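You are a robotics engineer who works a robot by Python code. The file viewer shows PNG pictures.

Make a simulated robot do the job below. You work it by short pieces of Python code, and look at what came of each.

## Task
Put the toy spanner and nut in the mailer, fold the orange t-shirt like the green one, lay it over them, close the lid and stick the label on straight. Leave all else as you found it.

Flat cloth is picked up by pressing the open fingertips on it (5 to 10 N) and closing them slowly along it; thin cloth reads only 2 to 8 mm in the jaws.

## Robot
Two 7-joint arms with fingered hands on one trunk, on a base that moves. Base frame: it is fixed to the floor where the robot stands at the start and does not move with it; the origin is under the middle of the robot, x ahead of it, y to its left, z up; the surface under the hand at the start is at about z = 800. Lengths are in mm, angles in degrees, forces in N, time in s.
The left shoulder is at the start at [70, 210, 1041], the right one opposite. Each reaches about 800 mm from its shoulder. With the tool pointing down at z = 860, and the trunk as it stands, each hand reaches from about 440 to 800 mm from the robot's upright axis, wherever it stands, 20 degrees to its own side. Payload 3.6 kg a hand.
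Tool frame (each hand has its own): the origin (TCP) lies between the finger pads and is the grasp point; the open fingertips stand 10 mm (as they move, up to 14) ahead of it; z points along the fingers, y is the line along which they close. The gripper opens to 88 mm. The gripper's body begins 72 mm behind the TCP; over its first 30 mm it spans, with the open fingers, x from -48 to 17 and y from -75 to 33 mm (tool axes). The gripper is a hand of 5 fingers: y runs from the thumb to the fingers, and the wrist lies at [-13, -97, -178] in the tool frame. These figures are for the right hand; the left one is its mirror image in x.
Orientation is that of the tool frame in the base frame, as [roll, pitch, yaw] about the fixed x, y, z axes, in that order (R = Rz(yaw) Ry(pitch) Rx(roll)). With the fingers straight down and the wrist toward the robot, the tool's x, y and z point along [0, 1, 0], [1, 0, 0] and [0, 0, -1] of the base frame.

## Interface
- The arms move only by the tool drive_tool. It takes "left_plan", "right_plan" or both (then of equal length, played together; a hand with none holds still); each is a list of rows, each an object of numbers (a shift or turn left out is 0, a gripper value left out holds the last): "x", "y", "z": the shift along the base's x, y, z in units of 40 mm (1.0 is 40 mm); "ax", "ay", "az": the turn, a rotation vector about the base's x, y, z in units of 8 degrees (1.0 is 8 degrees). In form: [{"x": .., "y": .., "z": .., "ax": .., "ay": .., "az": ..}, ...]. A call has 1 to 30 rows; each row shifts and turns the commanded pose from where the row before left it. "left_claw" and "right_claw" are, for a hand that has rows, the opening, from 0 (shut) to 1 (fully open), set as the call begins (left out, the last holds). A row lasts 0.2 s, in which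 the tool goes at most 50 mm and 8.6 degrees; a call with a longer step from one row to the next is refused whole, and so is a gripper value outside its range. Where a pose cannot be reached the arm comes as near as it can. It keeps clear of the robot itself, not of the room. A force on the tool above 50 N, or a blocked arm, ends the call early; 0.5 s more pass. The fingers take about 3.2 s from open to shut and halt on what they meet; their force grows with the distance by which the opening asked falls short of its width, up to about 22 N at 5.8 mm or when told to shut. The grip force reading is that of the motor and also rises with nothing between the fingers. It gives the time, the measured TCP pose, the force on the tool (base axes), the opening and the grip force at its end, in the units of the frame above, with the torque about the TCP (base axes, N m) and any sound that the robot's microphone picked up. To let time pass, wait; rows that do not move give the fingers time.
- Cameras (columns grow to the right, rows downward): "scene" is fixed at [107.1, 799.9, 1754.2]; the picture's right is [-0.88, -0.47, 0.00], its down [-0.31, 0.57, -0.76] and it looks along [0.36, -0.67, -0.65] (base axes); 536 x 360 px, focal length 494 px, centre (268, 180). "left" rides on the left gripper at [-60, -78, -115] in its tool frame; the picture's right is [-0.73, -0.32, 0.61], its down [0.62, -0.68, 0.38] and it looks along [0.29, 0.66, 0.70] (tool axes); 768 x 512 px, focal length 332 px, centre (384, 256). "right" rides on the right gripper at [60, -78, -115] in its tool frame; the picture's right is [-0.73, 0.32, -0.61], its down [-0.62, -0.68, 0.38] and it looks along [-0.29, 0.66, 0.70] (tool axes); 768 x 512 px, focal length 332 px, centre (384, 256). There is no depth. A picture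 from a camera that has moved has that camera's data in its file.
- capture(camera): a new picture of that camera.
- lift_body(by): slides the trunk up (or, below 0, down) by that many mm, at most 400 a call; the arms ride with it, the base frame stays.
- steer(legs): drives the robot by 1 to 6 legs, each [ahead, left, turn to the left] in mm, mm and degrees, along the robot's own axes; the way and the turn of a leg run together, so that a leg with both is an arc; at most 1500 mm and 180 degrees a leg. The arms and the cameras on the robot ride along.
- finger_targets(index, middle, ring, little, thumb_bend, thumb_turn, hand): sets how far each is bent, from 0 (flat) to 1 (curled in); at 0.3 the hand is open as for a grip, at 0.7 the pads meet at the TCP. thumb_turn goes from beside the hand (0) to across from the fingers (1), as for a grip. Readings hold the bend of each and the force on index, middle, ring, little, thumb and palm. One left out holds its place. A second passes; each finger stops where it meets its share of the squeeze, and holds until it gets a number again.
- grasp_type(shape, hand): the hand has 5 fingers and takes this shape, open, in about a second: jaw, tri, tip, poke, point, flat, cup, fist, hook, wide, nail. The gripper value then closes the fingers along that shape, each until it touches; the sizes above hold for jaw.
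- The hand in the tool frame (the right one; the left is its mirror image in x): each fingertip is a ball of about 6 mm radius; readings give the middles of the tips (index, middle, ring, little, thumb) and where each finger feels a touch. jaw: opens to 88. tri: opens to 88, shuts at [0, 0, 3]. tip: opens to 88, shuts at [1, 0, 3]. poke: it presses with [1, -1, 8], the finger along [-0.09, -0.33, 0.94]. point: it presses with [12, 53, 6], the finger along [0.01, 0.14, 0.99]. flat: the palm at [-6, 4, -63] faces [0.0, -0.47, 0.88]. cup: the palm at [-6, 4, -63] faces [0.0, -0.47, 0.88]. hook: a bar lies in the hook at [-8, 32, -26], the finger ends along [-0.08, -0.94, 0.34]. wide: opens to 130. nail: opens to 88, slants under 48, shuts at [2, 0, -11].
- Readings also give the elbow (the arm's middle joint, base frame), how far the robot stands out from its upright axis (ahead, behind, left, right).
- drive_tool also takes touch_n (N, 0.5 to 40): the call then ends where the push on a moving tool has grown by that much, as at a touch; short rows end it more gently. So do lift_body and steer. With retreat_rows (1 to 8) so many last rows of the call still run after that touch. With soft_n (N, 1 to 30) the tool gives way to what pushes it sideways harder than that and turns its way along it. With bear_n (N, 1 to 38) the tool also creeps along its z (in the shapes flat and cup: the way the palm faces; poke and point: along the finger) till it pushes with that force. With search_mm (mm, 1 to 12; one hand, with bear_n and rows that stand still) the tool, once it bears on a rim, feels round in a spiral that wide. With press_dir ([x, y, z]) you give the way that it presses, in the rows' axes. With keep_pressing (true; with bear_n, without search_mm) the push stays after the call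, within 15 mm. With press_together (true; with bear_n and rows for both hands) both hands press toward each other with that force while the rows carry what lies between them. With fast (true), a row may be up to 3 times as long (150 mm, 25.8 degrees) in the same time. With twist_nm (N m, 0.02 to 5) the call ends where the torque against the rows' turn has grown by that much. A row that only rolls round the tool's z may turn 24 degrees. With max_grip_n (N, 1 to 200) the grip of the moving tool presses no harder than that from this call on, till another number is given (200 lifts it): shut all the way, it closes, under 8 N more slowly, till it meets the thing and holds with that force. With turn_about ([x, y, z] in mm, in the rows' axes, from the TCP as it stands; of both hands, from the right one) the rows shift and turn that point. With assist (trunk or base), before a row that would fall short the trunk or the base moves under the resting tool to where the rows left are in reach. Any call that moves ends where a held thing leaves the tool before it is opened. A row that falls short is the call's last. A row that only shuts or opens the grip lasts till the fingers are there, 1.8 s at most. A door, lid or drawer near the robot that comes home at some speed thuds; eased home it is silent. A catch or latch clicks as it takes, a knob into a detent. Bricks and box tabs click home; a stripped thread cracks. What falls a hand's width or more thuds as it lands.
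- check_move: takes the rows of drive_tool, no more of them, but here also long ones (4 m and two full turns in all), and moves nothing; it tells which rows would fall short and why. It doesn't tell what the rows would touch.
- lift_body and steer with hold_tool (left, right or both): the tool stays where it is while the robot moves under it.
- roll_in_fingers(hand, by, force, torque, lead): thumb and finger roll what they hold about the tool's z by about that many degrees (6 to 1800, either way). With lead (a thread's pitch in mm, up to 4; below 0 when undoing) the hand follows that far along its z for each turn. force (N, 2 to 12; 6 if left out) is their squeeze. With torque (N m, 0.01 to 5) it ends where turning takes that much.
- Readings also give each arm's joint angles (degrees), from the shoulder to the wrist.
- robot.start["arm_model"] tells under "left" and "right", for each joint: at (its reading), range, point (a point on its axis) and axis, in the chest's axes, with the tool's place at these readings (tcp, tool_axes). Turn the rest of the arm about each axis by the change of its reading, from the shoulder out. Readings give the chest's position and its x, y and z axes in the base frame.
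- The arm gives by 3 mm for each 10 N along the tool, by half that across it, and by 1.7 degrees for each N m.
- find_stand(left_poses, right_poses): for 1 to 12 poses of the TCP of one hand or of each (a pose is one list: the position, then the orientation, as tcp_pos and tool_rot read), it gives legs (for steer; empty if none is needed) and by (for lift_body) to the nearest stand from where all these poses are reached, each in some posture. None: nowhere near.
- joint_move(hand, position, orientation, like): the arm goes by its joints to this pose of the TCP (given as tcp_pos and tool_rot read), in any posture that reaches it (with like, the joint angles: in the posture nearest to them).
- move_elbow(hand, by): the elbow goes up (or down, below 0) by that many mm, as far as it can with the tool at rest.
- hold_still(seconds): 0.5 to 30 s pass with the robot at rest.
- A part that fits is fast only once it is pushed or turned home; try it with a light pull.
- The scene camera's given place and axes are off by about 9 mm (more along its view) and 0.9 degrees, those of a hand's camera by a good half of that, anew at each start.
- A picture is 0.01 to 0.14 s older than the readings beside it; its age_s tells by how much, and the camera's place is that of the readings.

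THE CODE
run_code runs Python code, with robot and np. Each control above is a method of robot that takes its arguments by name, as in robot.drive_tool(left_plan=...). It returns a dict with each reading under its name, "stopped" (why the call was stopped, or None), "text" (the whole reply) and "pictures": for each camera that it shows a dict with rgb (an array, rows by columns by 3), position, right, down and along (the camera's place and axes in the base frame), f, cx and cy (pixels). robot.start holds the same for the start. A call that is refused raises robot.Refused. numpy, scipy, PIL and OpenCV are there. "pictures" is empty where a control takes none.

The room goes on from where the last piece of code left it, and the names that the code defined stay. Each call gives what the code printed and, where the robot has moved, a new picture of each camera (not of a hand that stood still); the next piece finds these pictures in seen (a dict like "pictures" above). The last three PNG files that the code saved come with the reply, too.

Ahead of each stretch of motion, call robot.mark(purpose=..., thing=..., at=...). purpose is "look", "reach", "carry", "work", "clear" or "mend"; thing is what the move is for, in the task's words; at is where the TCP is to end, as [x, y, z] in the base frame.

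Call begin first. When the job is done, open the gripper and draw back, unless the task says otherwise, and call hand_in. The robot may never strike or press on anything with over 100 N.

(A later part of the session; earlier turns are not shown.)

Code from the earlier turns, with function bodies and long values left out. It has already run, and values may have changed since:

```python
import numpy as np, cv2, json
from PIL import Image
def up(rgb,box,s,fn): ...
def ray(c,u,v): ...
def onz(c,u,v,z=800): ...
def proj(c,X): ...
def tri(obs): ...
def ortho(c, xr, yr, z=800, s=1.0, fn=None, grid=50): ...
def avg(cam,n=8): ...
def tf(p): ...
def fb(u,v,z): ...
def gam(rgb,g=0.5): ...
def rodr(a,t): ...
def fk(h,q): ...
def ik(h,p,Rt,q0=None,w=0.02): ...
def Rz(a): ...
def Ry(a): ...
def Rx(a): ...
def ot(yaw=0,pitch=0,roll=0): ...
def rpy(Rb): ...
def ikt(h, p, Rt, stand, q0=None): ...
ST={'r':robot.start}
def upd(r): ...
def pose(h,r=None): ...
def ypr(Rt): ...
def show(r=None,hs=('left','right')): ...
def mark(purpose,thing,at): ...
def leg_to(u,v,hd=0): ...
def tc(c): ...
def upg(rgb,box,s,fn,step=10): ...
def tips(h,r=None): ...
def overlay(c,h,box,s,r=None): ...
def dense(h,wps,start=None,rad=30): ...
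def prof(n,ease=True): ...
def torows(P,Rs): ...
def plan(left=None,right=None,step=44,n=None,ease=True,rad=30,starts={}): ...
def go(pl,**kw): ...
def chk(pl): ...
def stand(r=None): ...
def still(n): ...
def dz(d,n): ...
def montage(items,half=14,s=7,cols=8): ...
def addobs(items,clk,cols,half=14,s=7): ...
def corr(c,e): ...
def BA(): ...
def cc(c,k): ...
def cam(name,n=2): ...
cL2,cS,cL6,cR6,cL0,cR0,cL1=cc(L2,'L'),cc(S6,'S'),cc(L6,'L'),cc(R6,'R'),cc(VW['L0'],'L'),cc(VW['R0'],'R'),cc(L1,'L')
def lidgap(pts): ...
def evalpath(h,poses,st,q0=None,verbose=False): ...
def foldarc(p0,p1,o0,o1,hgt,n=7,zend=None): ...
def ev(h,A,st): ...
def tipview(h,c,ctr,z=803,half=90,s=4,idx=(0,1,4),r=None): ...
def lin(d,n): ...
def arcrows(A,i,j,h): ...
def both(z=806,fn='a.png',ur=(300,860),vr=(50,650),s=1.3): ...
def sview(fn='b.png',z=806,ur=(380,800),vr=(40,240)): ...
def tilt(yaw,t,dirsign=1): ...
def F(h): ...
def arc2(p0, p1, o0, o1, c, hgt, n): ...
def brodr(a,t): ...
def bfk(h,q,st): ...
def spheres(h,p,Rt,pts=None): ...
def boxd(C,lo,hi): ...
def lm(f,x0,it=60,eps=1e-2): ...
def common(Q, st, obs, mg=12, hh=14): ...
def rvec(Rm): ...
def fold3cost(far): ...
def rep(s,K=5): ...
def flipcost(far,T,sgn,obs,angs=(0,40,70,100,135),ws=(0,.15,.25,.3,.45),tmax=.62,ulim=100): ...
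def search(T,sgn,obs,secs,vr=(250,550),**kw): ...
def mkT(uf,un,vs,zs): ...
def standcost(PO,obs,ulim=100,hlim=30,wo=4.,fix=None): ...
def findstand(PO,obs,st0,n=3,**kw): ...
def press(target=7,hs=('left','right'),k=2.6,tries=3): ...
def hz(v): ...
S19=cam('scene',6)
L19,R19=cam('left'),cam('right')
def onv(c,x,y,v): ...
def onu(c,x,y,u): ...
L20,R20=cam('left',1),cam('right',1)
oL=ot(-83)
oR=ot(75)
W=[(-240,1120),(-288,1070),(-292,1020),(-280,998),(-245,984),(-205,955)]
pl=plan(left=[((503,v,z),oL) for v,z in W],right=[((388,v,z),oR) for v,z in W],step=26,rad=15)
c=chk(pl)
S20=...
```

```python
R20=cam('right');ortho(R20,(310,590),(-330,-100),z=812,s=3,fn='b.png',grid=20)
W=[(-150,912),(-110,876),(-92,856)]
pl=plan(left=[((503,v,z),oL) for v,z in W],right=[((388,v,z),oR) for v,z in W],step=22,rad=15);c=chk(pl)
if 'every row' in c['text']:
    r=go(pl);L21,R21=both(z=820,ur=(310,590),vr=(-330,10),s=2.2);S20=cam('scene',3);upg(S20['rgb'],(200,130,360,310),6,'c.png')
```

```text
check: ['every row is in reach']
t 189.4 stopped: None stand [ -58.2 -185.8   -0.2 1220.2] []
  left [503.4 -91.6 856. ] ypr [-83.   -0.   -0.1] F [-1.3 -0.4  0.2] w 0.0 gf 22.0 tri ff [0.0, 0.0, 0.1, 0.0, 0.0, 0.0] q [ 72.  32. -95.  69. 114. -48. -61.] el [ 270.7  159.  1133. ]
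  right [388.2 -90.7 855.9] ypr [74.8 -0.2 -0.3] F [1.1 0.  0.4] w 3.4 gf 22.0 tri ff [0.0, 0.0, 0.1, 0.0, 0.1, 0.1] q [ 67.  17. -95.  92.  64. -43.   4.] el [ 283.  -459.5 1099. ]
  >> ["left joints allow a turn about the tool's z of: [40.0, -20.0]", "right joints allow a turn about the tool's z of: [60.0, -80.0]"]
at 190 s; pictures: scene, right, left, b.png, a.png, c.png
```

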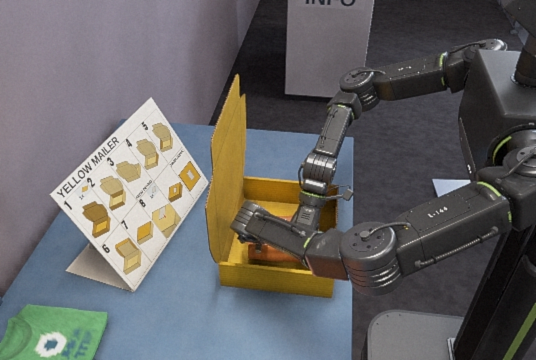

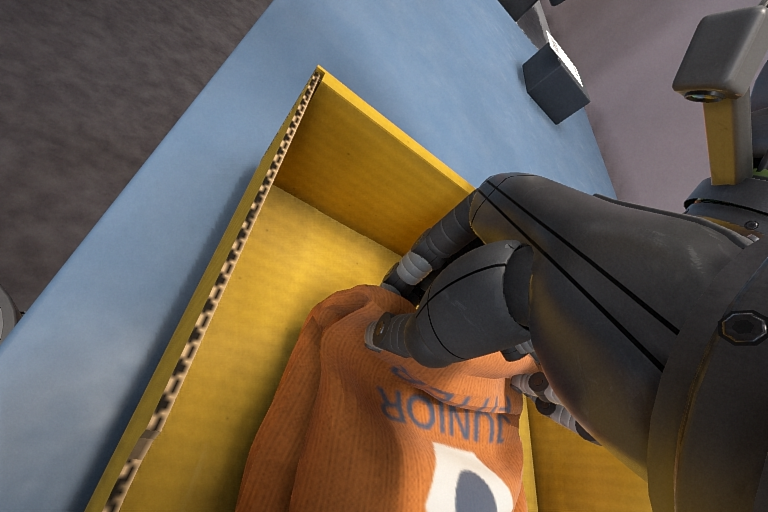

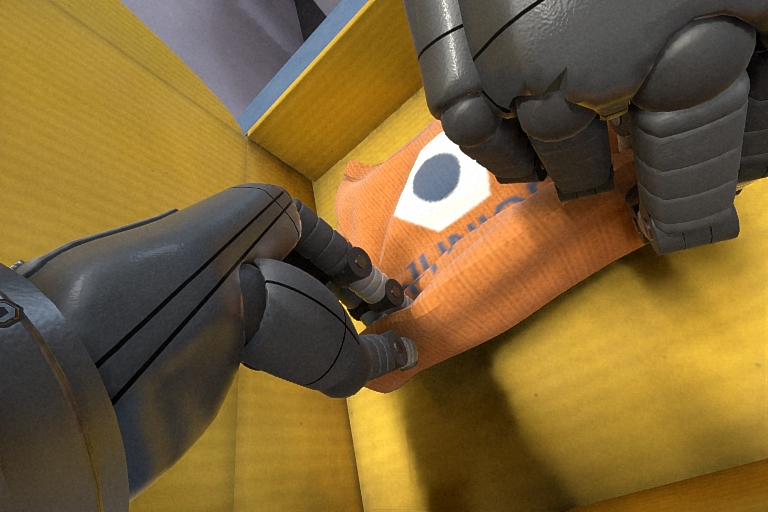

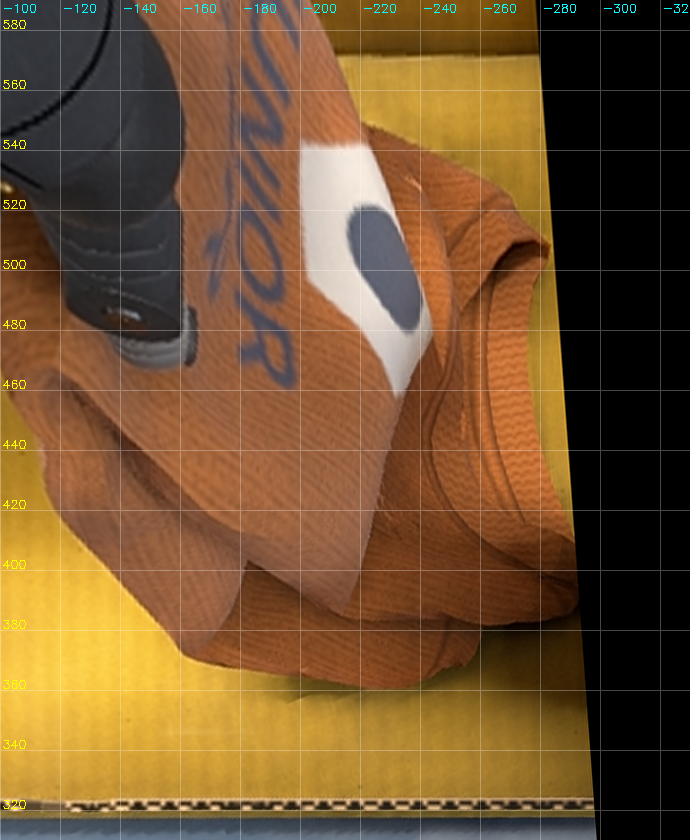

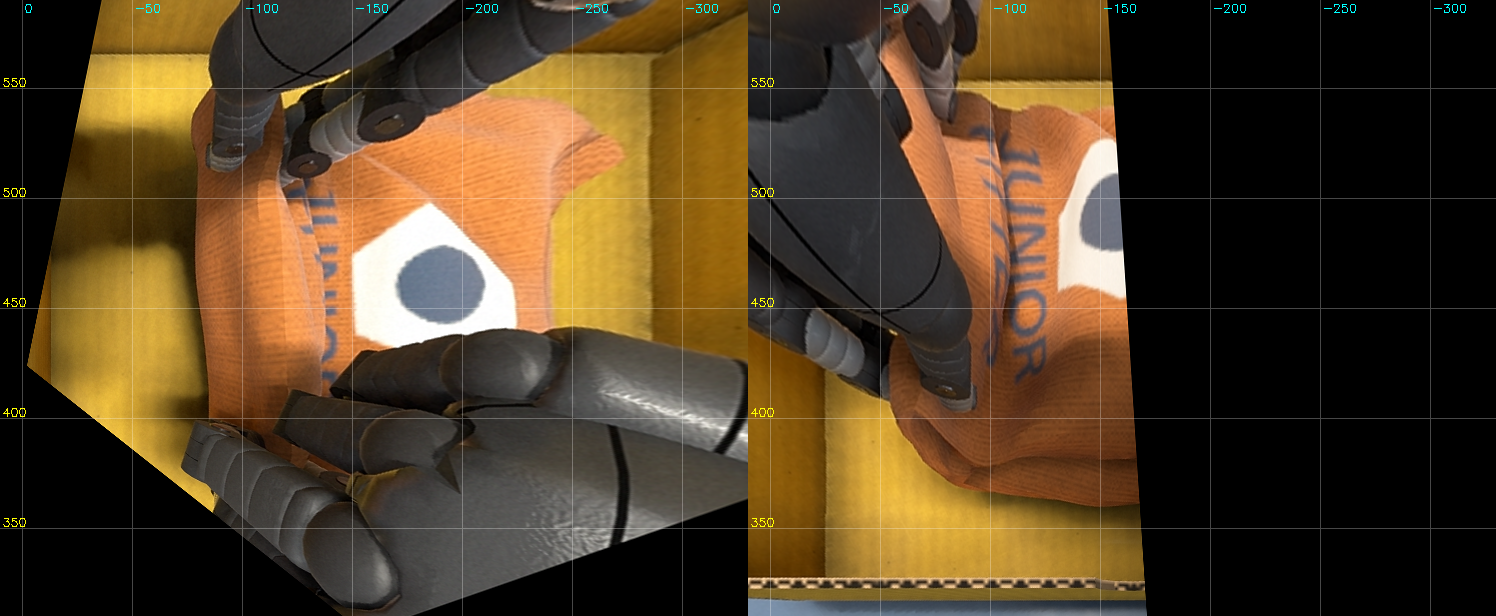

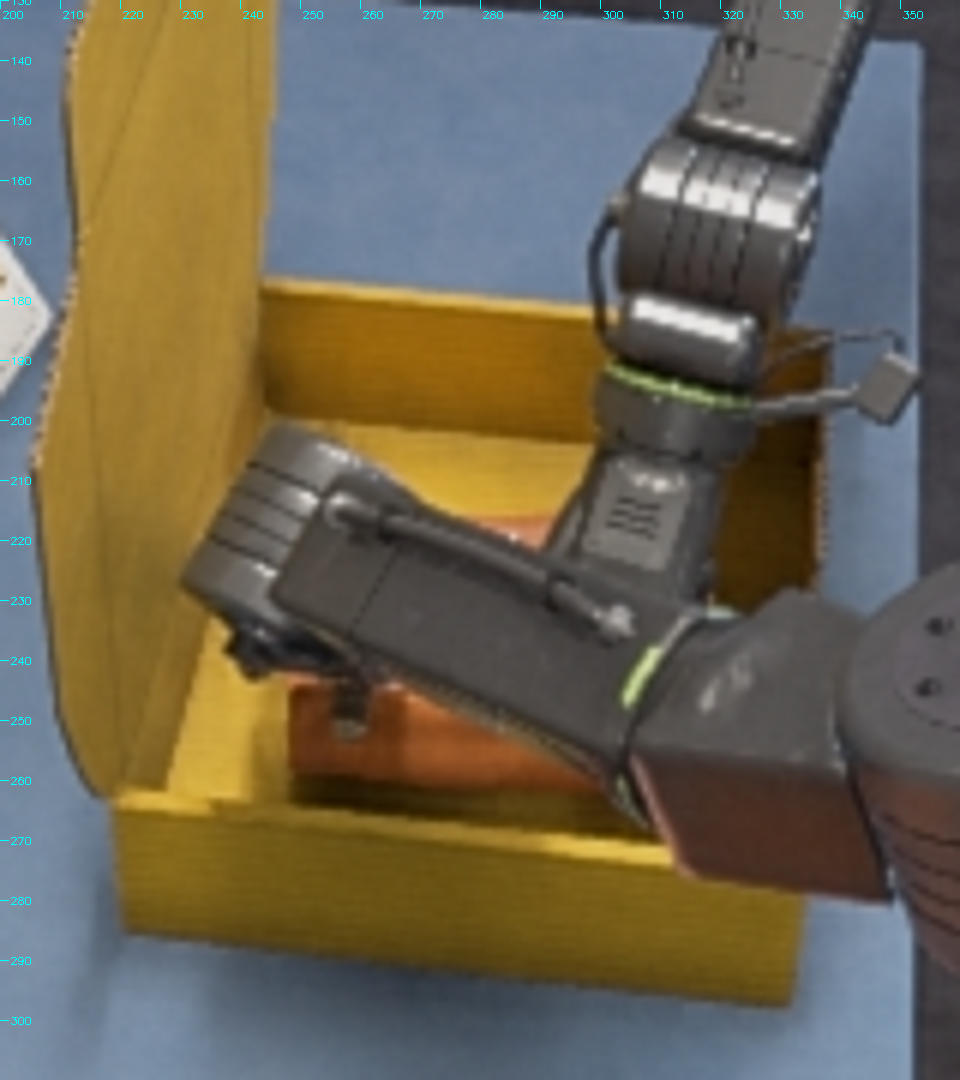

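```python
r=go(plan(left=[((503,-79,846),oL)],right=[((388,-78,846),oR)],n=2))
mark('clear','orange t-shirt',(388,-100,960))
r=go(dict(left_plan=still(2),right_plan=still(2)),left_claw=0.32,right_claw=0.34)
pl=plan(left=[((502,-62,847),oL),((500,-48,866),oL),((490,-35,910),oL),((470,-20,985),ot(-75,5))],right=[((389,-56,846),oR),((390,-45,862),oR),((392,-60,915),oR),((410,-230,985),ot(60,5))],step=30,rad=10);c=chk(pl)
print(ST['ps']['left'][0],ST['ps']['right'][0])
if 'every row' in c['text']:
    r=go(pl);L21,R21=both(z=820,ur=(310,590),vr=(-330,10),s=2.2);S20=cam('scene',3);upg(S20['rgb'],(200,130,360,310),6,'c.png')
```

```text
t 190.6 stopped: None stand [ -58.2 -185.9   -0.2 1220.2] []
  left [503.  -79.4 846.4] ypr [-83.    0.1  -0.1] F [-1.5 -0.8  0.1] w 0.0 gf 21.6 tri ff [0.0, 0.0, 0.0, 0.1, 0.0, 0.0] q [ 71.  32. -94.  68. 114. -48. -64.] el [ 266.7  162.6 1127. ]
  right [387.5 -78.5 846.3] ypr [74.8  0.2 -0.1] F [0.  0.6 0.1] w 3.4 gf 21.9 tri ff [0.0, 0.1, 0.0, 0.0, 0.0, 0.0] q [ 66.  15. -95.  89.  63. -42.   4.] el [ 282.9 -447.8 1092. ]
  >> ["left joints allow a turn about the tool's z of: [40.0, -20.0]", "right joints allow a turn about the tool's z of: [60.0, -80.0]"]
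t 192.8 stopped: None stand [ -58.1 -185.6   -0.2 1220.2] []
  left [503.1 -79.3 846.3] ypr [-83.    0.1  -0.1] F [-0.8 -0.8  0.1] w 28.8 gf 0.0 tri ff [0.1, 0.1, 0.0, 0.1, 0.0, 0.1] q [ 71.  32. -94.  68. 115. -48. -64.] el [ 266.7  162.6 1127. ]
  right [387.3 -78.4 846.3] ypr [74.8  0.2 -0.1] F [-0.4  0.4 -0.4] w 30.7 gf 0.0 tri ff [0.0, 0.0, 0.1, 0.0, 0.1, 0.0] q [ 66.  15. -95.  89.  63. -42.   4.] el [ 282.9 -447.8 1092. ]
  >> ["left joints allow a turn about the tool's z of: [40.0, -20.0]", "right joints allow a turn about the tool's z of: [60.0, -80.0]"]
check: ['every row is in reach']
[[503.1 -79.3 846.3]
 [502.8 -73.5 846.5]
 [501.9 -62.4 849.2]
 [500.5 -52.  860.7]
 [497.9 -45.3 875.1]
 [494.4 -40.8 890.5]
 [490.9 -36.3 905.8]
 [487.  -32.7 921.3]
 [482.8 -29.6 936.8]
 [478.7 -26.5 952.4]
 [474.6 -23.4 967.9]
 [471.4 -21.1 979.6]
 [470.  -20.  985. ]] [[ 387.3  -78.4  846.3]
 [ 388.1  -68.8  846.2]
 [ 389.4  -51.6  852.6]
 [ 390.6  -49.4  877.5]
 [ 391.6  -56.9  904. ]
 [ 393.6  -74.9  921.1]
 [ 396.3 -100.4  931.6]
 [ 399.  -125.8  942.1]
 [ 401.7 -151.2  952.6]
 [ 404.3 -176.6  963. ]
 [ 407.  -202.   973.5]
 [ 409.1 -221.1  981.3]
 [ 410.  -230.   985. ]]
t 195.8 stopped: None stand [ -58.6 -186.1   -0.2 1220.8] []
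  left [470.1 -20.1 984.6] ypr [-75.1   5.   -0.2] F [-0.5 -1.  -0.6] w 28.5 gf 0.0 tri ff [0.0, 0.0, 0.0, 0.0, 0.0, 0.1] q [ 84.  54. -93.  94. 116. -50. -48.] el [ 210.7  254.3 1197. ]
  right [ 410.1 -231.   985.5] ypr [60.2  5.   0.3] F [-0.6 -0.6 -0.5] w 30.7 gf 0.1 tri ff [0.0, 0.1, 0.1, 0.1, 0.0, 0.0] q [ 75.  46. -84. 116.  70. -48.  12.] el [ 233.6 -597.9 1163. ]
  >> ["left joints allow a turn about the tool's z of: [50.0, -180.0]", "right joints allow a turn about the tool's z of: [180.0, -120.0]"]
at 196 s; pictures: scene, right, left, a.png, c.png
```

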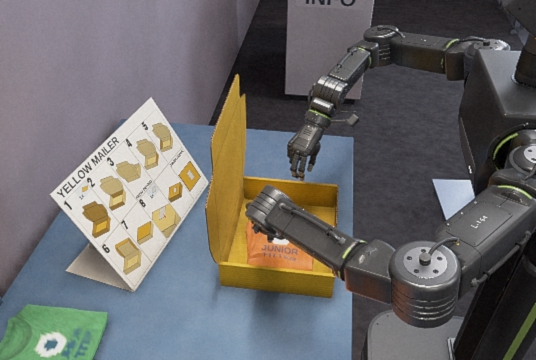

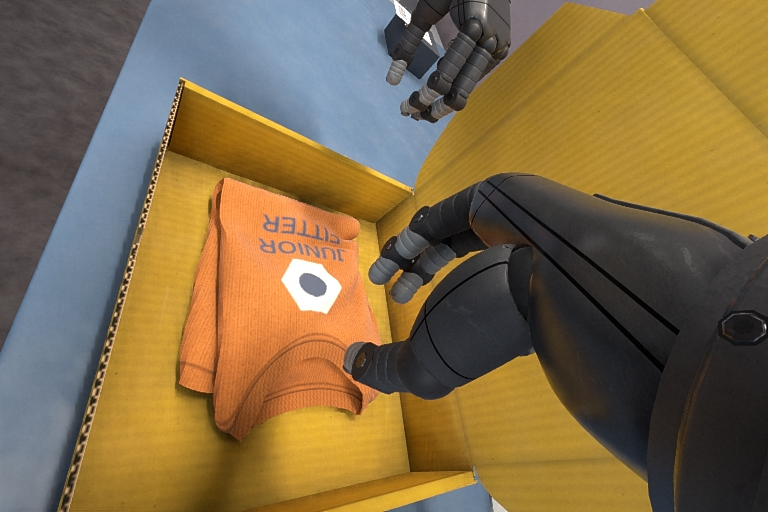

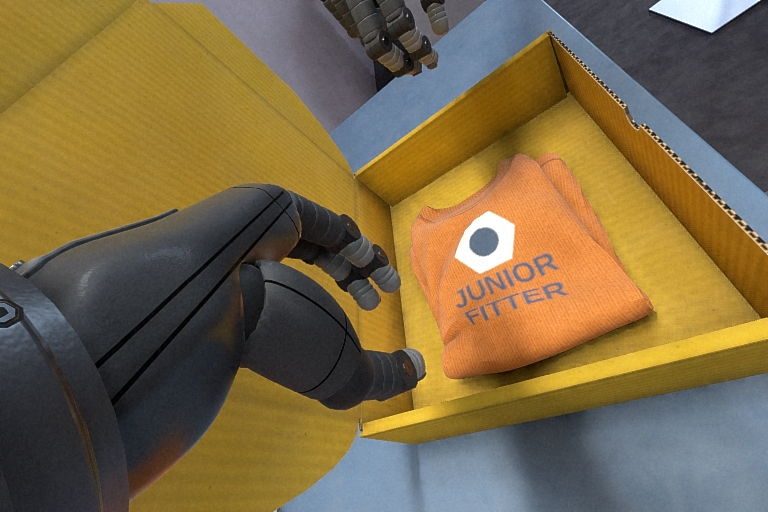

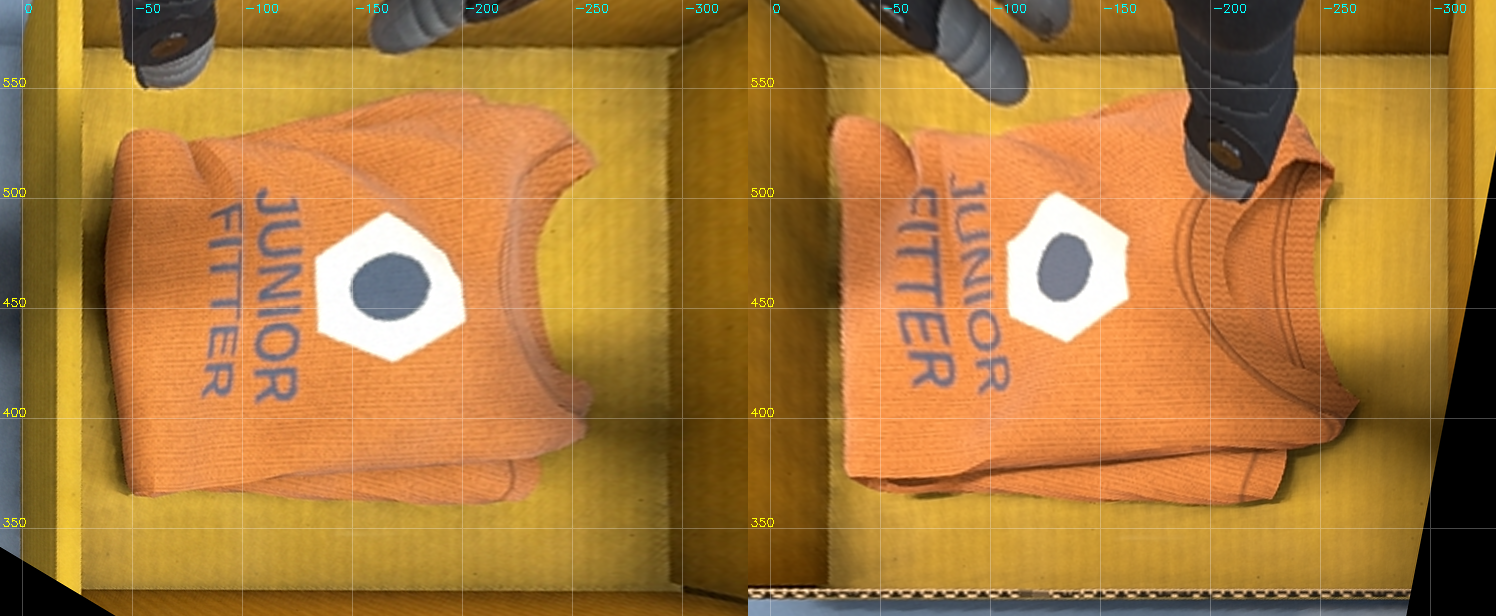

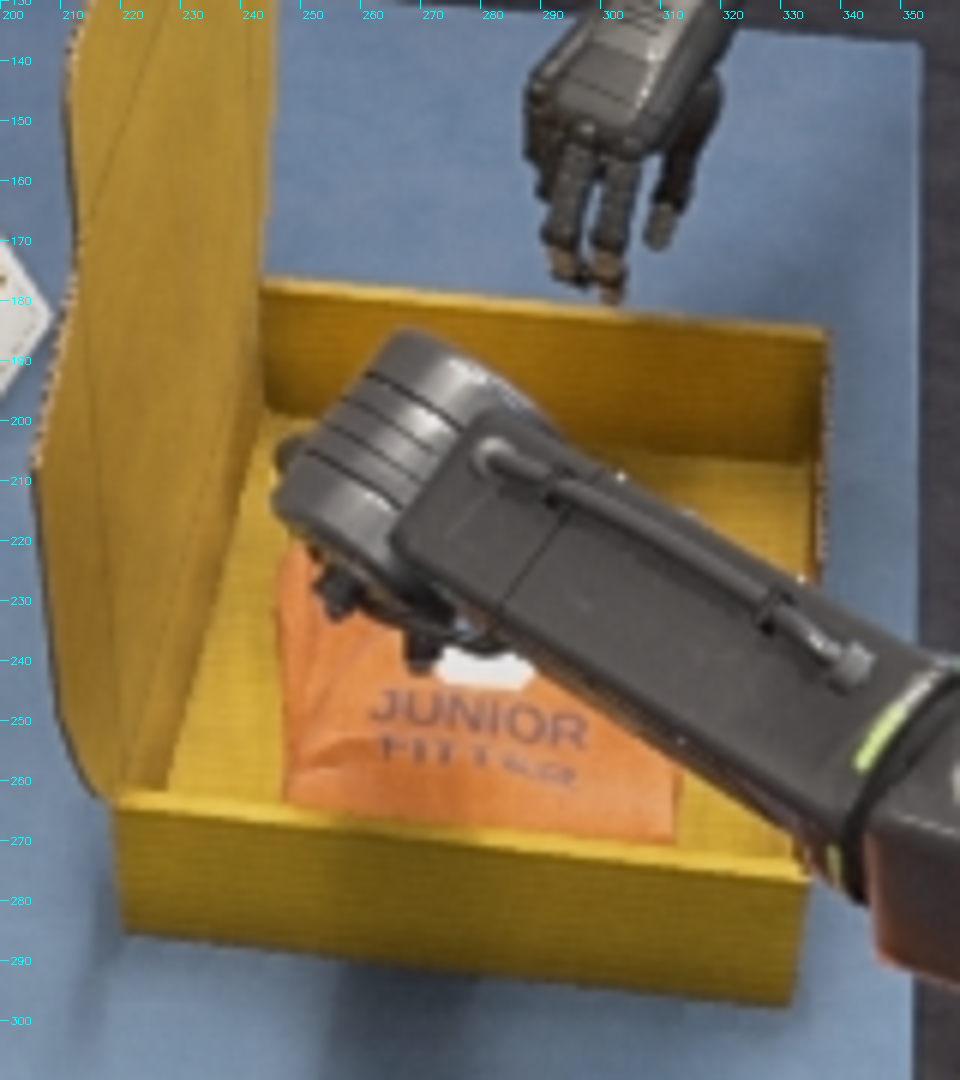

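```python
def planeview(c,O,ex,ey,xr,yr,s=2,grid=20):
    # picture: right = +ex, up = +ey
    xs=np.arange(xr[0],xr[1],1/s);ys=np.arange(yr[1],yr[0],-1/s);X,Y=np.meshgrid(xs,ys)
    Pn=np.array(O,float)+X[...,None]*np.array(ex,float)+Y[...,None]*np.array(ey,float);w=(Pn-c['position'])@c['along']
    uv=proj(c,Pn).astype(np.float32)-.5;uv[w<=1]=-100
    im=np.ascontiguousarray(cv2.remap(c['rgb'],uv[...,0],uv[...,1],cv2.INTER_CUBIC));ov=im.copy()
    gx=range(int(np.ceil(xr[0]/grid))*grid,int(xr[1])+1,grid);gy=range(int(np.ceil(yr[0]/grid))*grid,int(yr[1])+1,grid)
    for x in gx: cv2.line(ov,(int((x-xr[0])*s),0),(int((x-xr[0])*s),im.shape[0]),(255,255,255),1)
    for y in gy: cv2.line(ov,(0,int((yr[1]-y)*s)),(im.shape[1],int((yr[1]-y)*s)),(255,255,255),1)
    im=cv2.addWeighted(im,.78,ov,.22,0)
    for x in gx: cv2.putText(im,str(x),(int((x-xr[0])*s)+1,11),0,.33,(0,255,255),1)
    for y in gy: cv2.putText(im,str(y),(1,int((yr[1]-y)*s)-2),0,.33,(0,0,255),1)
    return im
vw=lambda c:planeview(c,(581,0,0),(0,-1,0),(0,0,1),(-80,400),(790,1230),s=1.6)
Image.fromarray(np.vstack([np.hstack([vw(L19),vw(R21)]),np.hstack([vw(cL2),vw(L21)])])).save('a.png')
print('tuck TR',tri([(L19,193,80),(cS,237.5,74.2)]));print('wing R top',tri([(L19,284,110),(cS,244.7,93.8)]));print('lid TR',tri([(L19,262,124),(cS,239.3,99.5)]))
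print('front top L',tri([(R21,181,78),(S20,334.3,276.5)]),'front top R',tri([(L21,551,32),(S20,338,185.3)]))
```

```text
tuck TR (array([ 579.5, -285.3, 1209.7]), [array([-0. ,  0.9]), array([ 0.2, -0.2])])
wing R top (array([ 579.4, -371.7, 1109.7]), [array([-0.2,  2.2]), array([ 0.8, -0.6])])
lid TR (array([ 576.4, -288.8, 1143.5]), [array([0.1, 3.7]), array([ 1., -1.])])
front top L (array([319.5,  -0.7, 879.3]), [array([1.1, 0.6]), array([0.3, 0. ])]) front top R (array([ 321.6, -294.1,  895.7]), [array([-1.4,  0. ]), array([0.3, 0.3])])
at 196 s; pictures: a.png
```

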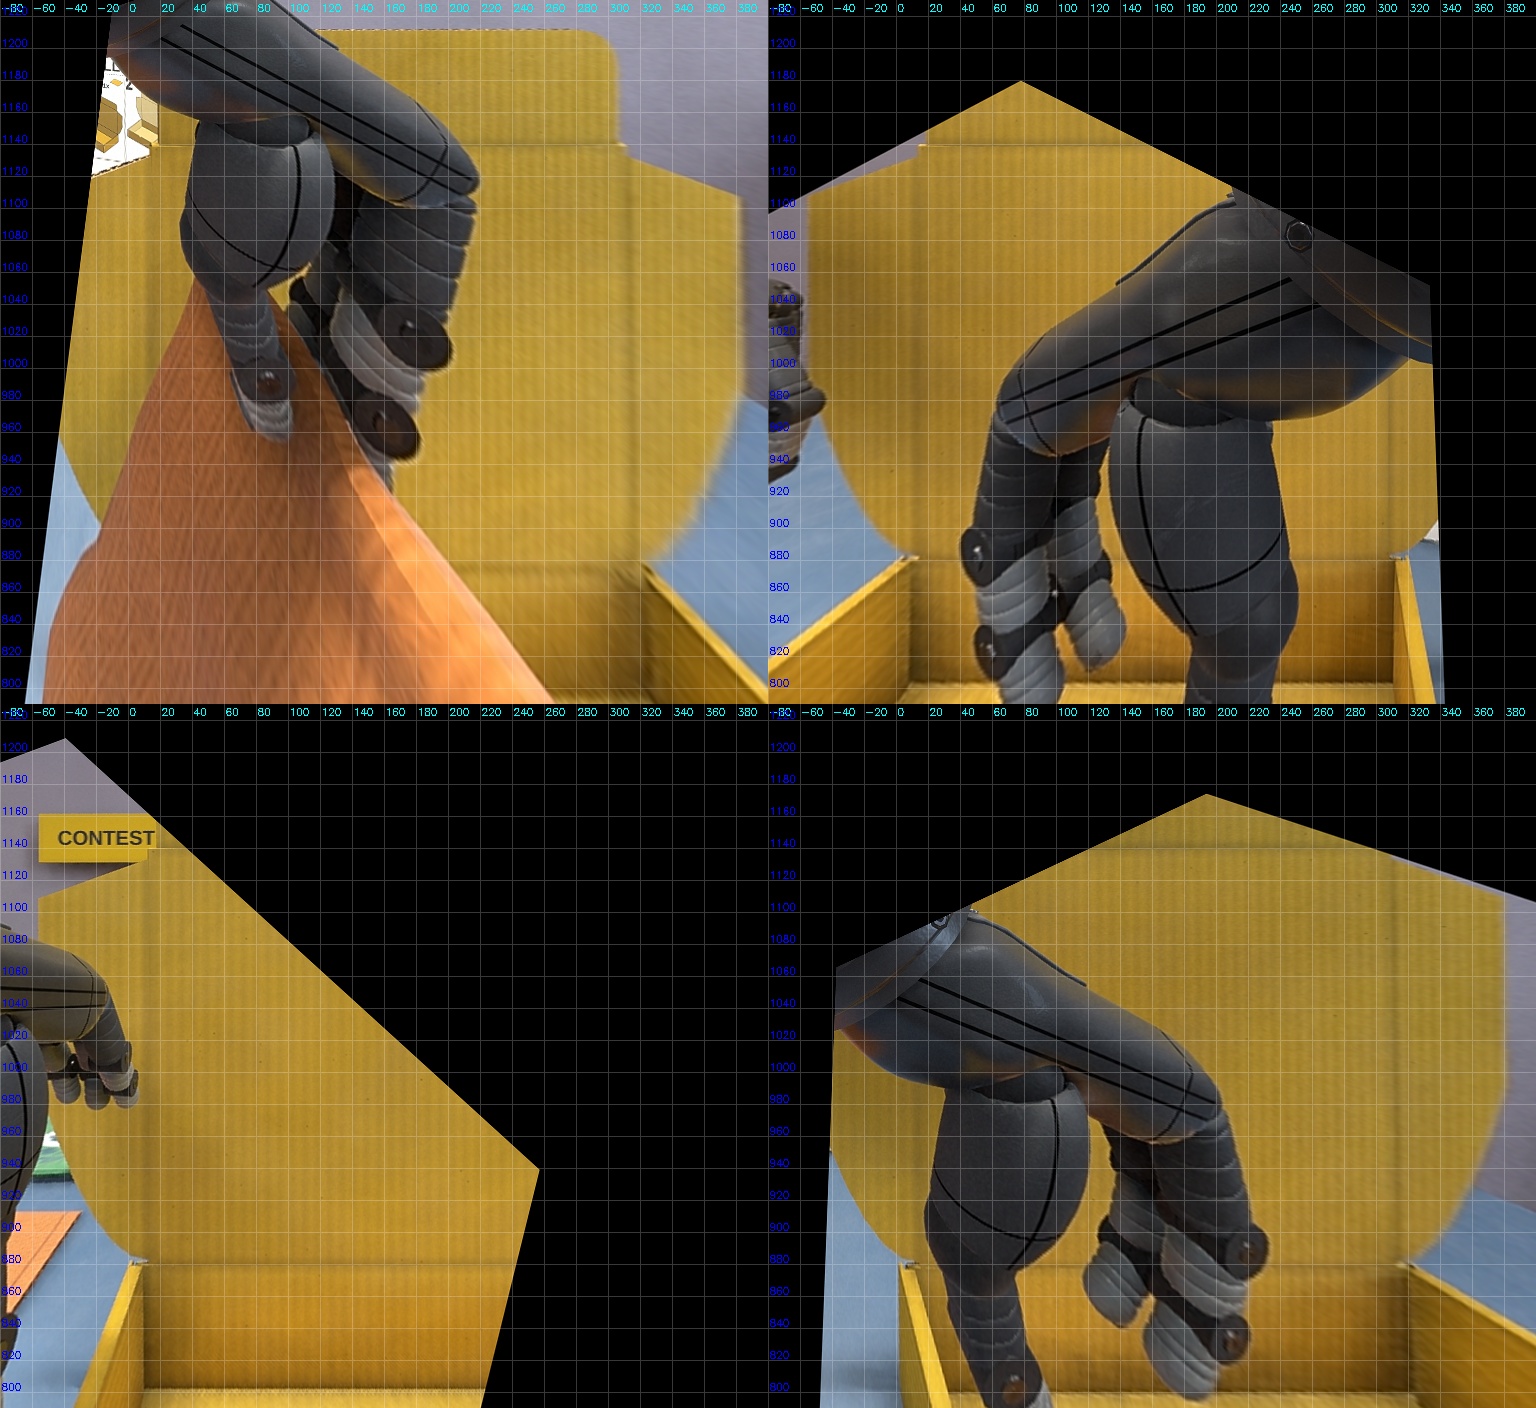

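```python
VC=-161.5
Mv=np.diag([1.,-1,1]);Mx=np.diag([-1.,1,1])
def mir(p,o): return np.array([p[0],2*VC-p[1],p[2]]),Mv@o@Mx
oA=np.array([[0,0,-1.],[1,0,0],[0,-1,0]]).T   # left: x=-z, y=+u, z=-v
CR=np.array([582,-13,1045.])
def wingpose(phi,psi,r,yt,zt,C=CR):
    o=Rz(phi+psi)@oA;e=Rz(phi)@np.array([0,1.,0]);return C+r*e-yt*o[:,1]-zt*o[:,2],o
def sym(W): return dict(left=W,right=[mir(*w) for w in W])
Wapp=[((490,75,1035),Rz(35)@oA@Rz(15)),((560,88,1045),Rz(22)@oA),((586,78,1045),Rz(20)@oA)]
Wins=[((586,9,1045),Rz(20)@oA)]
W1=[wingpose(f,26,69,20,-45) for f in (0,14,28,42,55)]
W2=[wingpose(68,12,30,3,3),wingpose(82,0,48,8,3),wingpose(98,-14,50,8,3),wingpose(115,-30,50,8,3)]
for w in W1+W2: print(w[0],w[0]+w[1]@[13,-97,-178])
pl=plan(**sym(Wapp+Wins+W1+W2),n=30,ease=False)
try: chk(pl)
except Exception as e: print(e)
pl=plan(**sym(Wapp));print(len(pl['left_plan']));chk(pl)
```

```text
[ 583.8    6.8 1045. ] [ 418.5  124.3 1032. ]
[ 578.9    6.6 1045. ] [ 390.2   80.6 1032. ]
[ 574.3    5.3 1045. ] [ 373.2   31.4 1032. ]
[ 570.1    2.9 1045. ] [ 368.7  -20.4 1032. ]
[ 566.8   -0.2 1045. ] [ 375.8  -68.2 1032. ]
[ 550.7   -4.2 1045. ] [ 358.6  -68.8 1032. ]
[ 530.4  -13.8 1045. ] [ 340.6  -85.1 1032. ]
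[ 528.7  -27.6 1045. ] [ 341.5 -105.5 1032. ]
[ 533.   -41.8 1045. ] [ 347.2 -123.  1032. ]
check: ['every row is in reach']
21
check: ['every row is in reach']
at 196 s; pictures: scene
```

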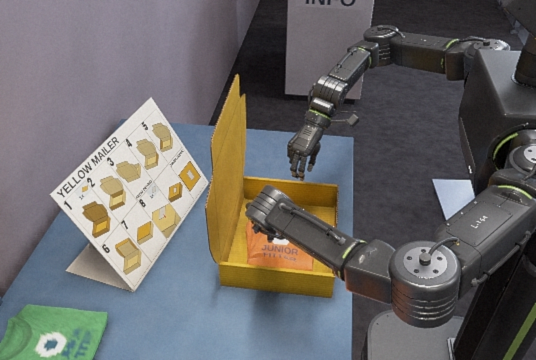

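```python
mark('reach','lid',(586,78,1045))
upd(robot.grasp_type(shape='jaw',hand='right'));upd(robot.grasp_type(shape='jaw',hand='left'))
pl=plan(**sym(Wapp),step=48);c=chk(pl)
if 'every row' in c['text']:
    r=go(pl,left_claw=0.36,right_claw=0.36);print(tips('left'),tips('right'))
    L22,R22=cam('left'),cam('right')
    def drawpts(c,P,col=(0,255,0),im=None):
        im=c['rgb'].copy() if im is None else im
        uv=proj(c,np.array(P,float));cv2.polylines(im,[np.round((uv-.5)*16).astype(np.int32)],False,col,1,cv2.LINE_AA,4);return im
    WL=[(581,-13,882),(581,-13,1132),(581,56,1108),(581,56,985)];WR=[(581,-310,882),(581,-310,1132),(581,-379,1108),(581,-379,985)]
    Image.fromarray(np.hstack([drawpts(L22,WL),drawpts(R22,WR)])).save('a.png')
```

```text
check: ['every row is in reach']
t 203.1 stopped: None stand [ -58.9 -186.3   -0.2 1220.2] []
  left [ 586.6   78.8 1043.6] ypr [ 20.1  -0.2 -89.6] F [-3.5 -1.6 -9.7] w 33.2 gf 0.1 jaw ff [0.1, 0.1, 0.1, 0.0, 0.0, 0.0] q [ 31.  49. -31.  79. 144. -22.   1.] el [ 140.8  243.5 1050. ]
  right [ 586.2 -400.9 1044.7] ypr [-20.    0.2  90.1] F [-1.5 -2.4  1. ] w 32.5 gf 0.1 jaw ff [0.0, 0.1, 0.1, 0.1, 0.1, 0.0] q [ 32.  46. -35.  84. 139. -14.   5.] el [ 147.6 -606.  1043. ]
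  >> ["left joints allow a turn about the tool's z of: [60.0, -100.0]", "right joints allow a turn about the tool's z of: [110.0, -70.0]"]
[[ 606.5   82.8 1048.6]
 [ 609.1   84.2 1033.8]
 [ 607.9   86.2 1020.4]
 [ 605.    96.5 1007.1]
 [ 566.7   69.6 1043.8]] [[ 607.8 -404.5 1049.4]
 [ 608.3 -406.4 1035.5]
 [ 608.3 -408.8 1021.5]
 [ 605.5 -418.8 1008.8]
 [ 564.6 -391.  1044.4]]
at 203 s; pictures: scene, right, left, a.png
```

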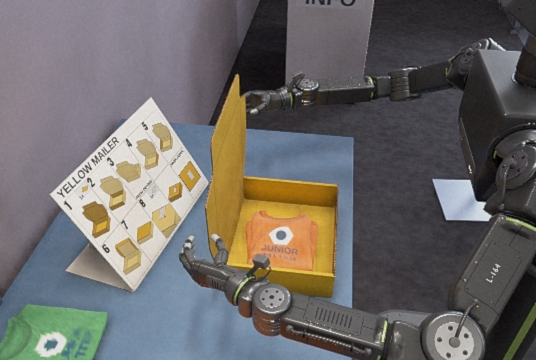

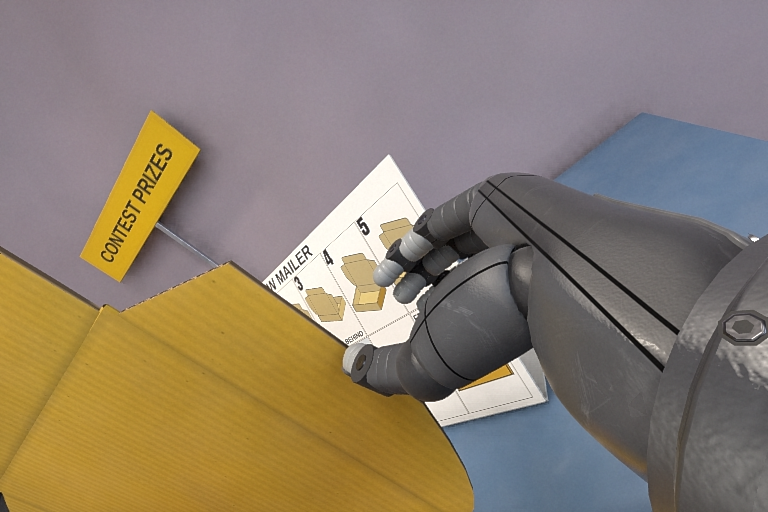

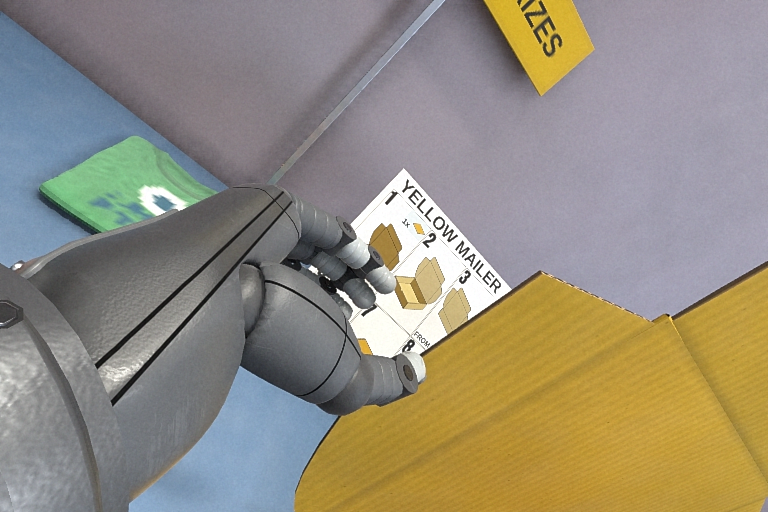

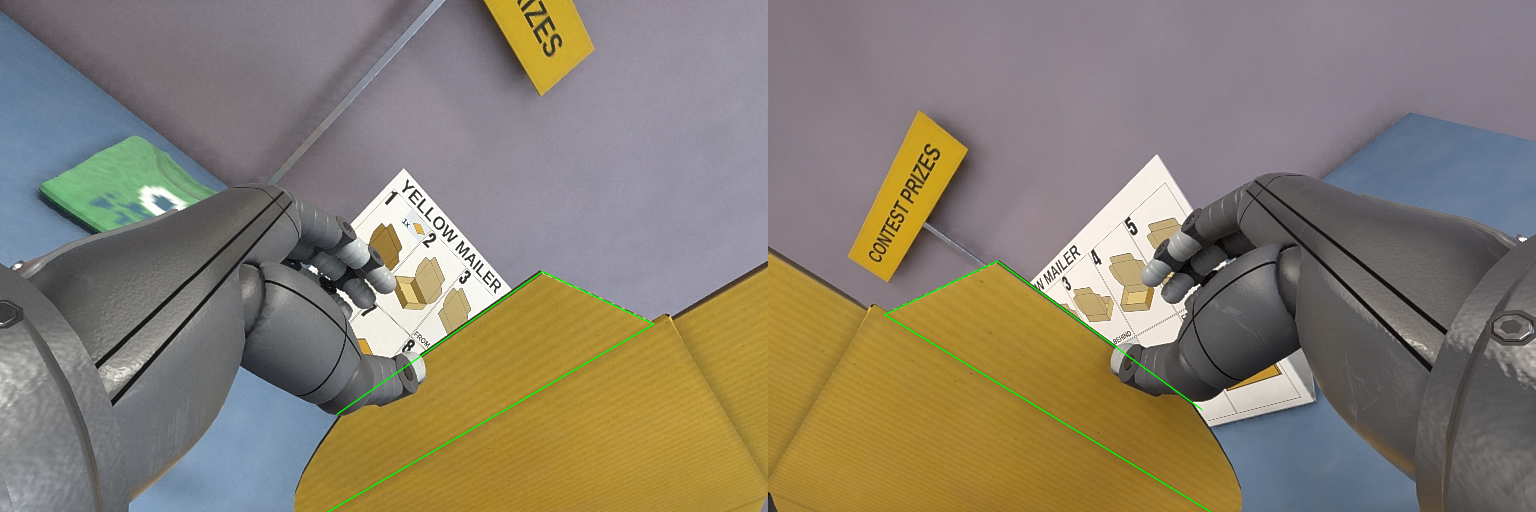

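```python
CR[0]=582.5
F0={h:F(h) for h in ('left','right')}
r=go(plan(**sym([((586,10,1045),Rz(20)@oA)]),step=18),left_claw=0.17,right_claw=0.17)
mark('work','lid',(570,3,1045))
W1=[wingpose(f,27,69,20,-45) for f in (0,14,28,40)]
r=go(plan(**sym(W1),step=30,rad=5))
print({h:F(h)-F0[h] for h in F0},r['left_ft_torque'],r['right_ft_torque']);print([l for l in r['text'].split('\n') if 'touch' in l])
S23=cam('scene',3);upg(S23['rgb'],(170,60,370,320),4,'a.png')
```

```text
t 204.7 stopped: None stand [ -58.9 -186.3   -0.2 1219.4] []
  left [ 585.4    9.8 1045.2] ypr [ 20.2  -0.2 -89.6] F [-3.7 -1.1 -9.2] w 14.9 gf 0.0 jaw ff [0.0, 0.0, 0.1, 0.1, 0.1, 0.0] q [ 33.  46. -38.  86. 135. -10.  10.] el [ 151.9  233.1 1045. ]
  right [ 585.6 -333.1 1045.2] ypr [-20.    0.2  90.1] F [-1.  -2.8  0.6] w 14.9 gf 0.0 jaw ff [0.1, 0.1, 0.0, 0.1, 0.1, 0.1] q [ 38.  44. -47.  89. 135.  -2.  10.] el [ 167.9 -594.3 1046. ]
  >> ["left joints allow a turn about the tool's z of: [70.0, -120.0]", "right joints allow a turn about the tool's z of: [120.0, -80.0]"]
t 207.6 stopped: None stand [ -59.6 -186.2   -0.2 1219.9] []
  left [ 570.9    5.9 1045.8] ypr [ 66.7   0.7 -90.3] F [ -5.    3.5 -11. ] w 13.6 gf 0.2 jaw ff [0.2, 0.1, 0.0, 5.6, 1.7, 0.0] q [ 35.  40. -54. 106. 142.  65.  -6.] el [ 166.8  201.1 1024. ]
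  right [ 571.3 -328.4 1045.1] ypr [-66.7   0.1  89.4] F [-1.6 -7.9  2.4] w 14.9 gf 0.1 jaw ff [1.1, 0.1, 0.1, 4.1, 1.2, 0.0] q [ 40.  33. -60. 104. 142.  71.  -8.] el [ 190.8 -543.  1020. ]
  >> ["left joints allow a turn about the tool's z of: [250.0, -20.0]", "right joints allow a turn about the tool's z of: [30.0, -340.0]"]
{'left': array([-1.5,  5.1, -1.3]), 'right': array([-0.1, -5.5,  1.4])} [1.0, -1.32, -0.13] [-0.17, 0.15, 0.73]
['left_touch: [-, -, -, [40.4, 18.0, -44.4], [0.0, -10.2, 4.3]]', 'right_touch: [[8.5, 19.5, -41.9], -, -, [-40.7, 19.0, -42.5], [-0.3, -8.9, 4.6]]']
at 208 s; pictures: scene, right, left, a.png
```

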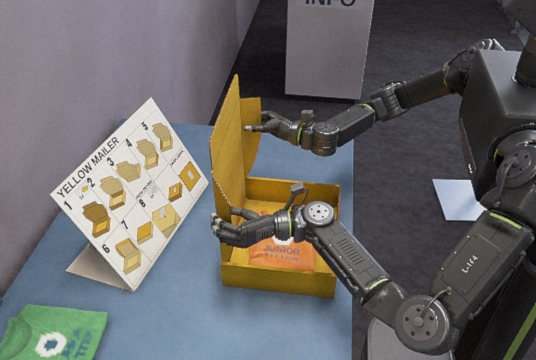

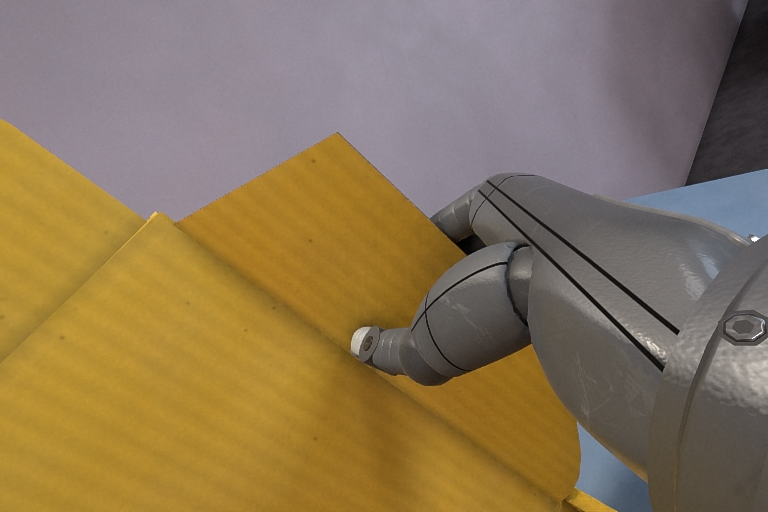

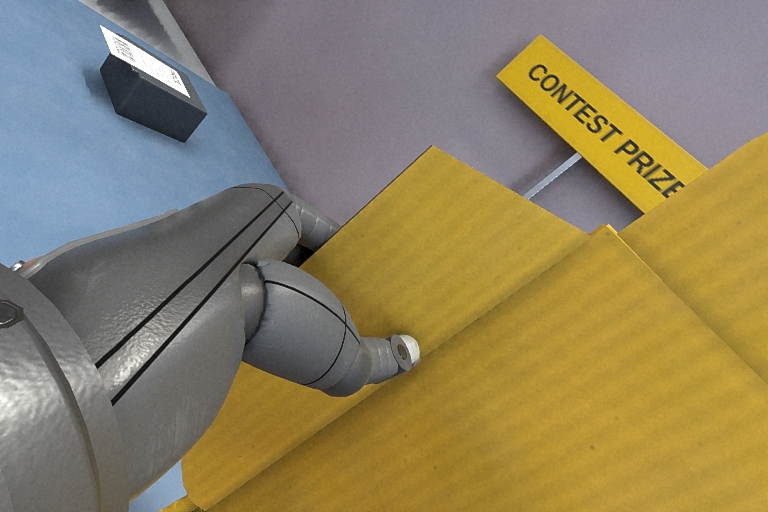

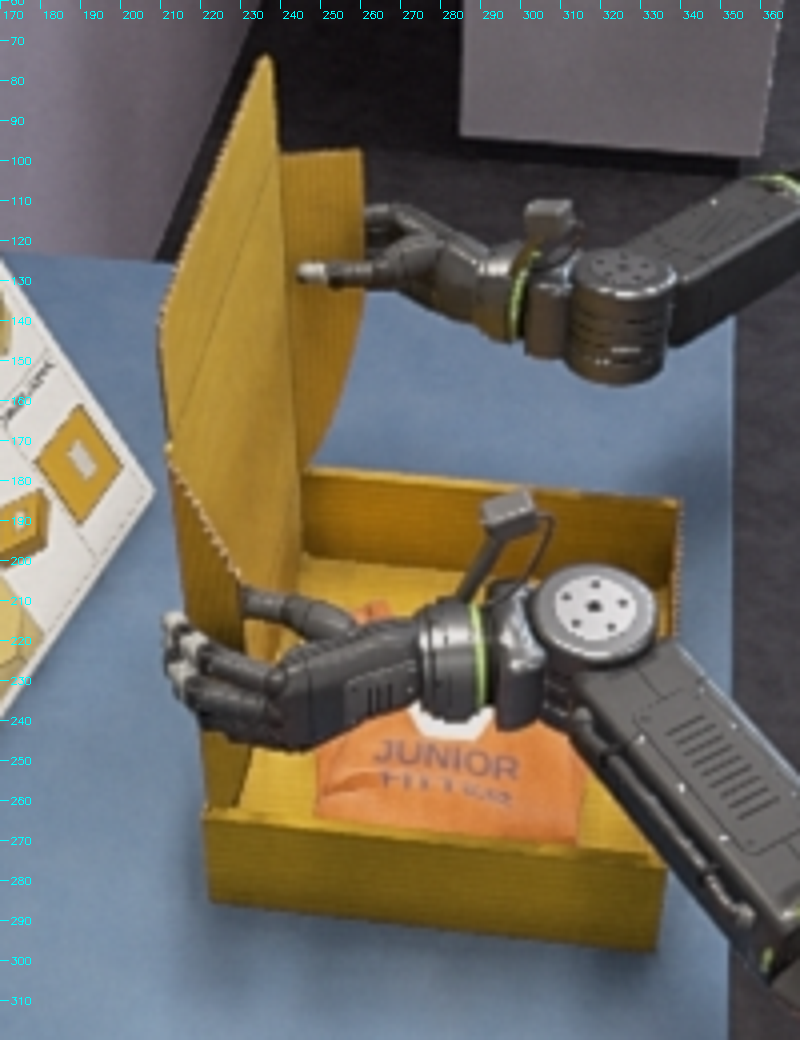

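```python
import inspect
print(oA,CR)
show()
```

```text
[[ 0.  1.  0.]
 [ 0.  0. -1.]
 [-1.  0.  0.]] [ 582.5  -13.  1045. ]
t 207.6 stopped: None stand [ -59.6 -186.2   -0.2 1219.9] []
  left [ 570.9    5.9 1045.8] ypr [ 66.7   0.7 -90.3] F [ -5.    3.5 -11. ] w 13.6 gf 0.2 jaw ff [0.2, 0.1, 0.0, 5.6, 1.7, 0.0] q [ 35.  40. -54. 106. 142.  65.  -6.] el [ 166.8  201.1 1024. ]
  right [ 571.3 -328.4 1045.1] ypr [-66.7   0.1  89.4] F [-1.6 -7.9  2.4] w 14.9 gf 0.1 jaw ff [1.1, 0.1, 0.1, 4.1, 1.2, 0.0] q [ 40.  33. -60. 104. 142.  71.  -8.] el [ 190.8 -543.  1020. ]
at 208 s; pictures: none, as the robot has not moved
```

```python
from PIL import Image
S=cam('scene',4);L=cam('left');R=cam('right')
print(S.keys())
Image.fromarray(np.clip(L['rgb'],0,255).astype(np.uint8)).save('a_left.png')
Image.fromarray(np.clip(R['rgb'],0,255).astype(np.uint8)).save('a_right.png')
Image.fromarray(np.clip(S['rgb'],0,255).astype(np.uint8)).resize((1608,1080),Image.LANCZOS).save('a_scene.png')
```

```text
dict_keys(['position', 'right', 'down', 'along', 'f', 'cx', 'cy', 'age_s', 'rgb'])
at 208 s; pictures: a_left.png, a_right.png, a_scene.png
```

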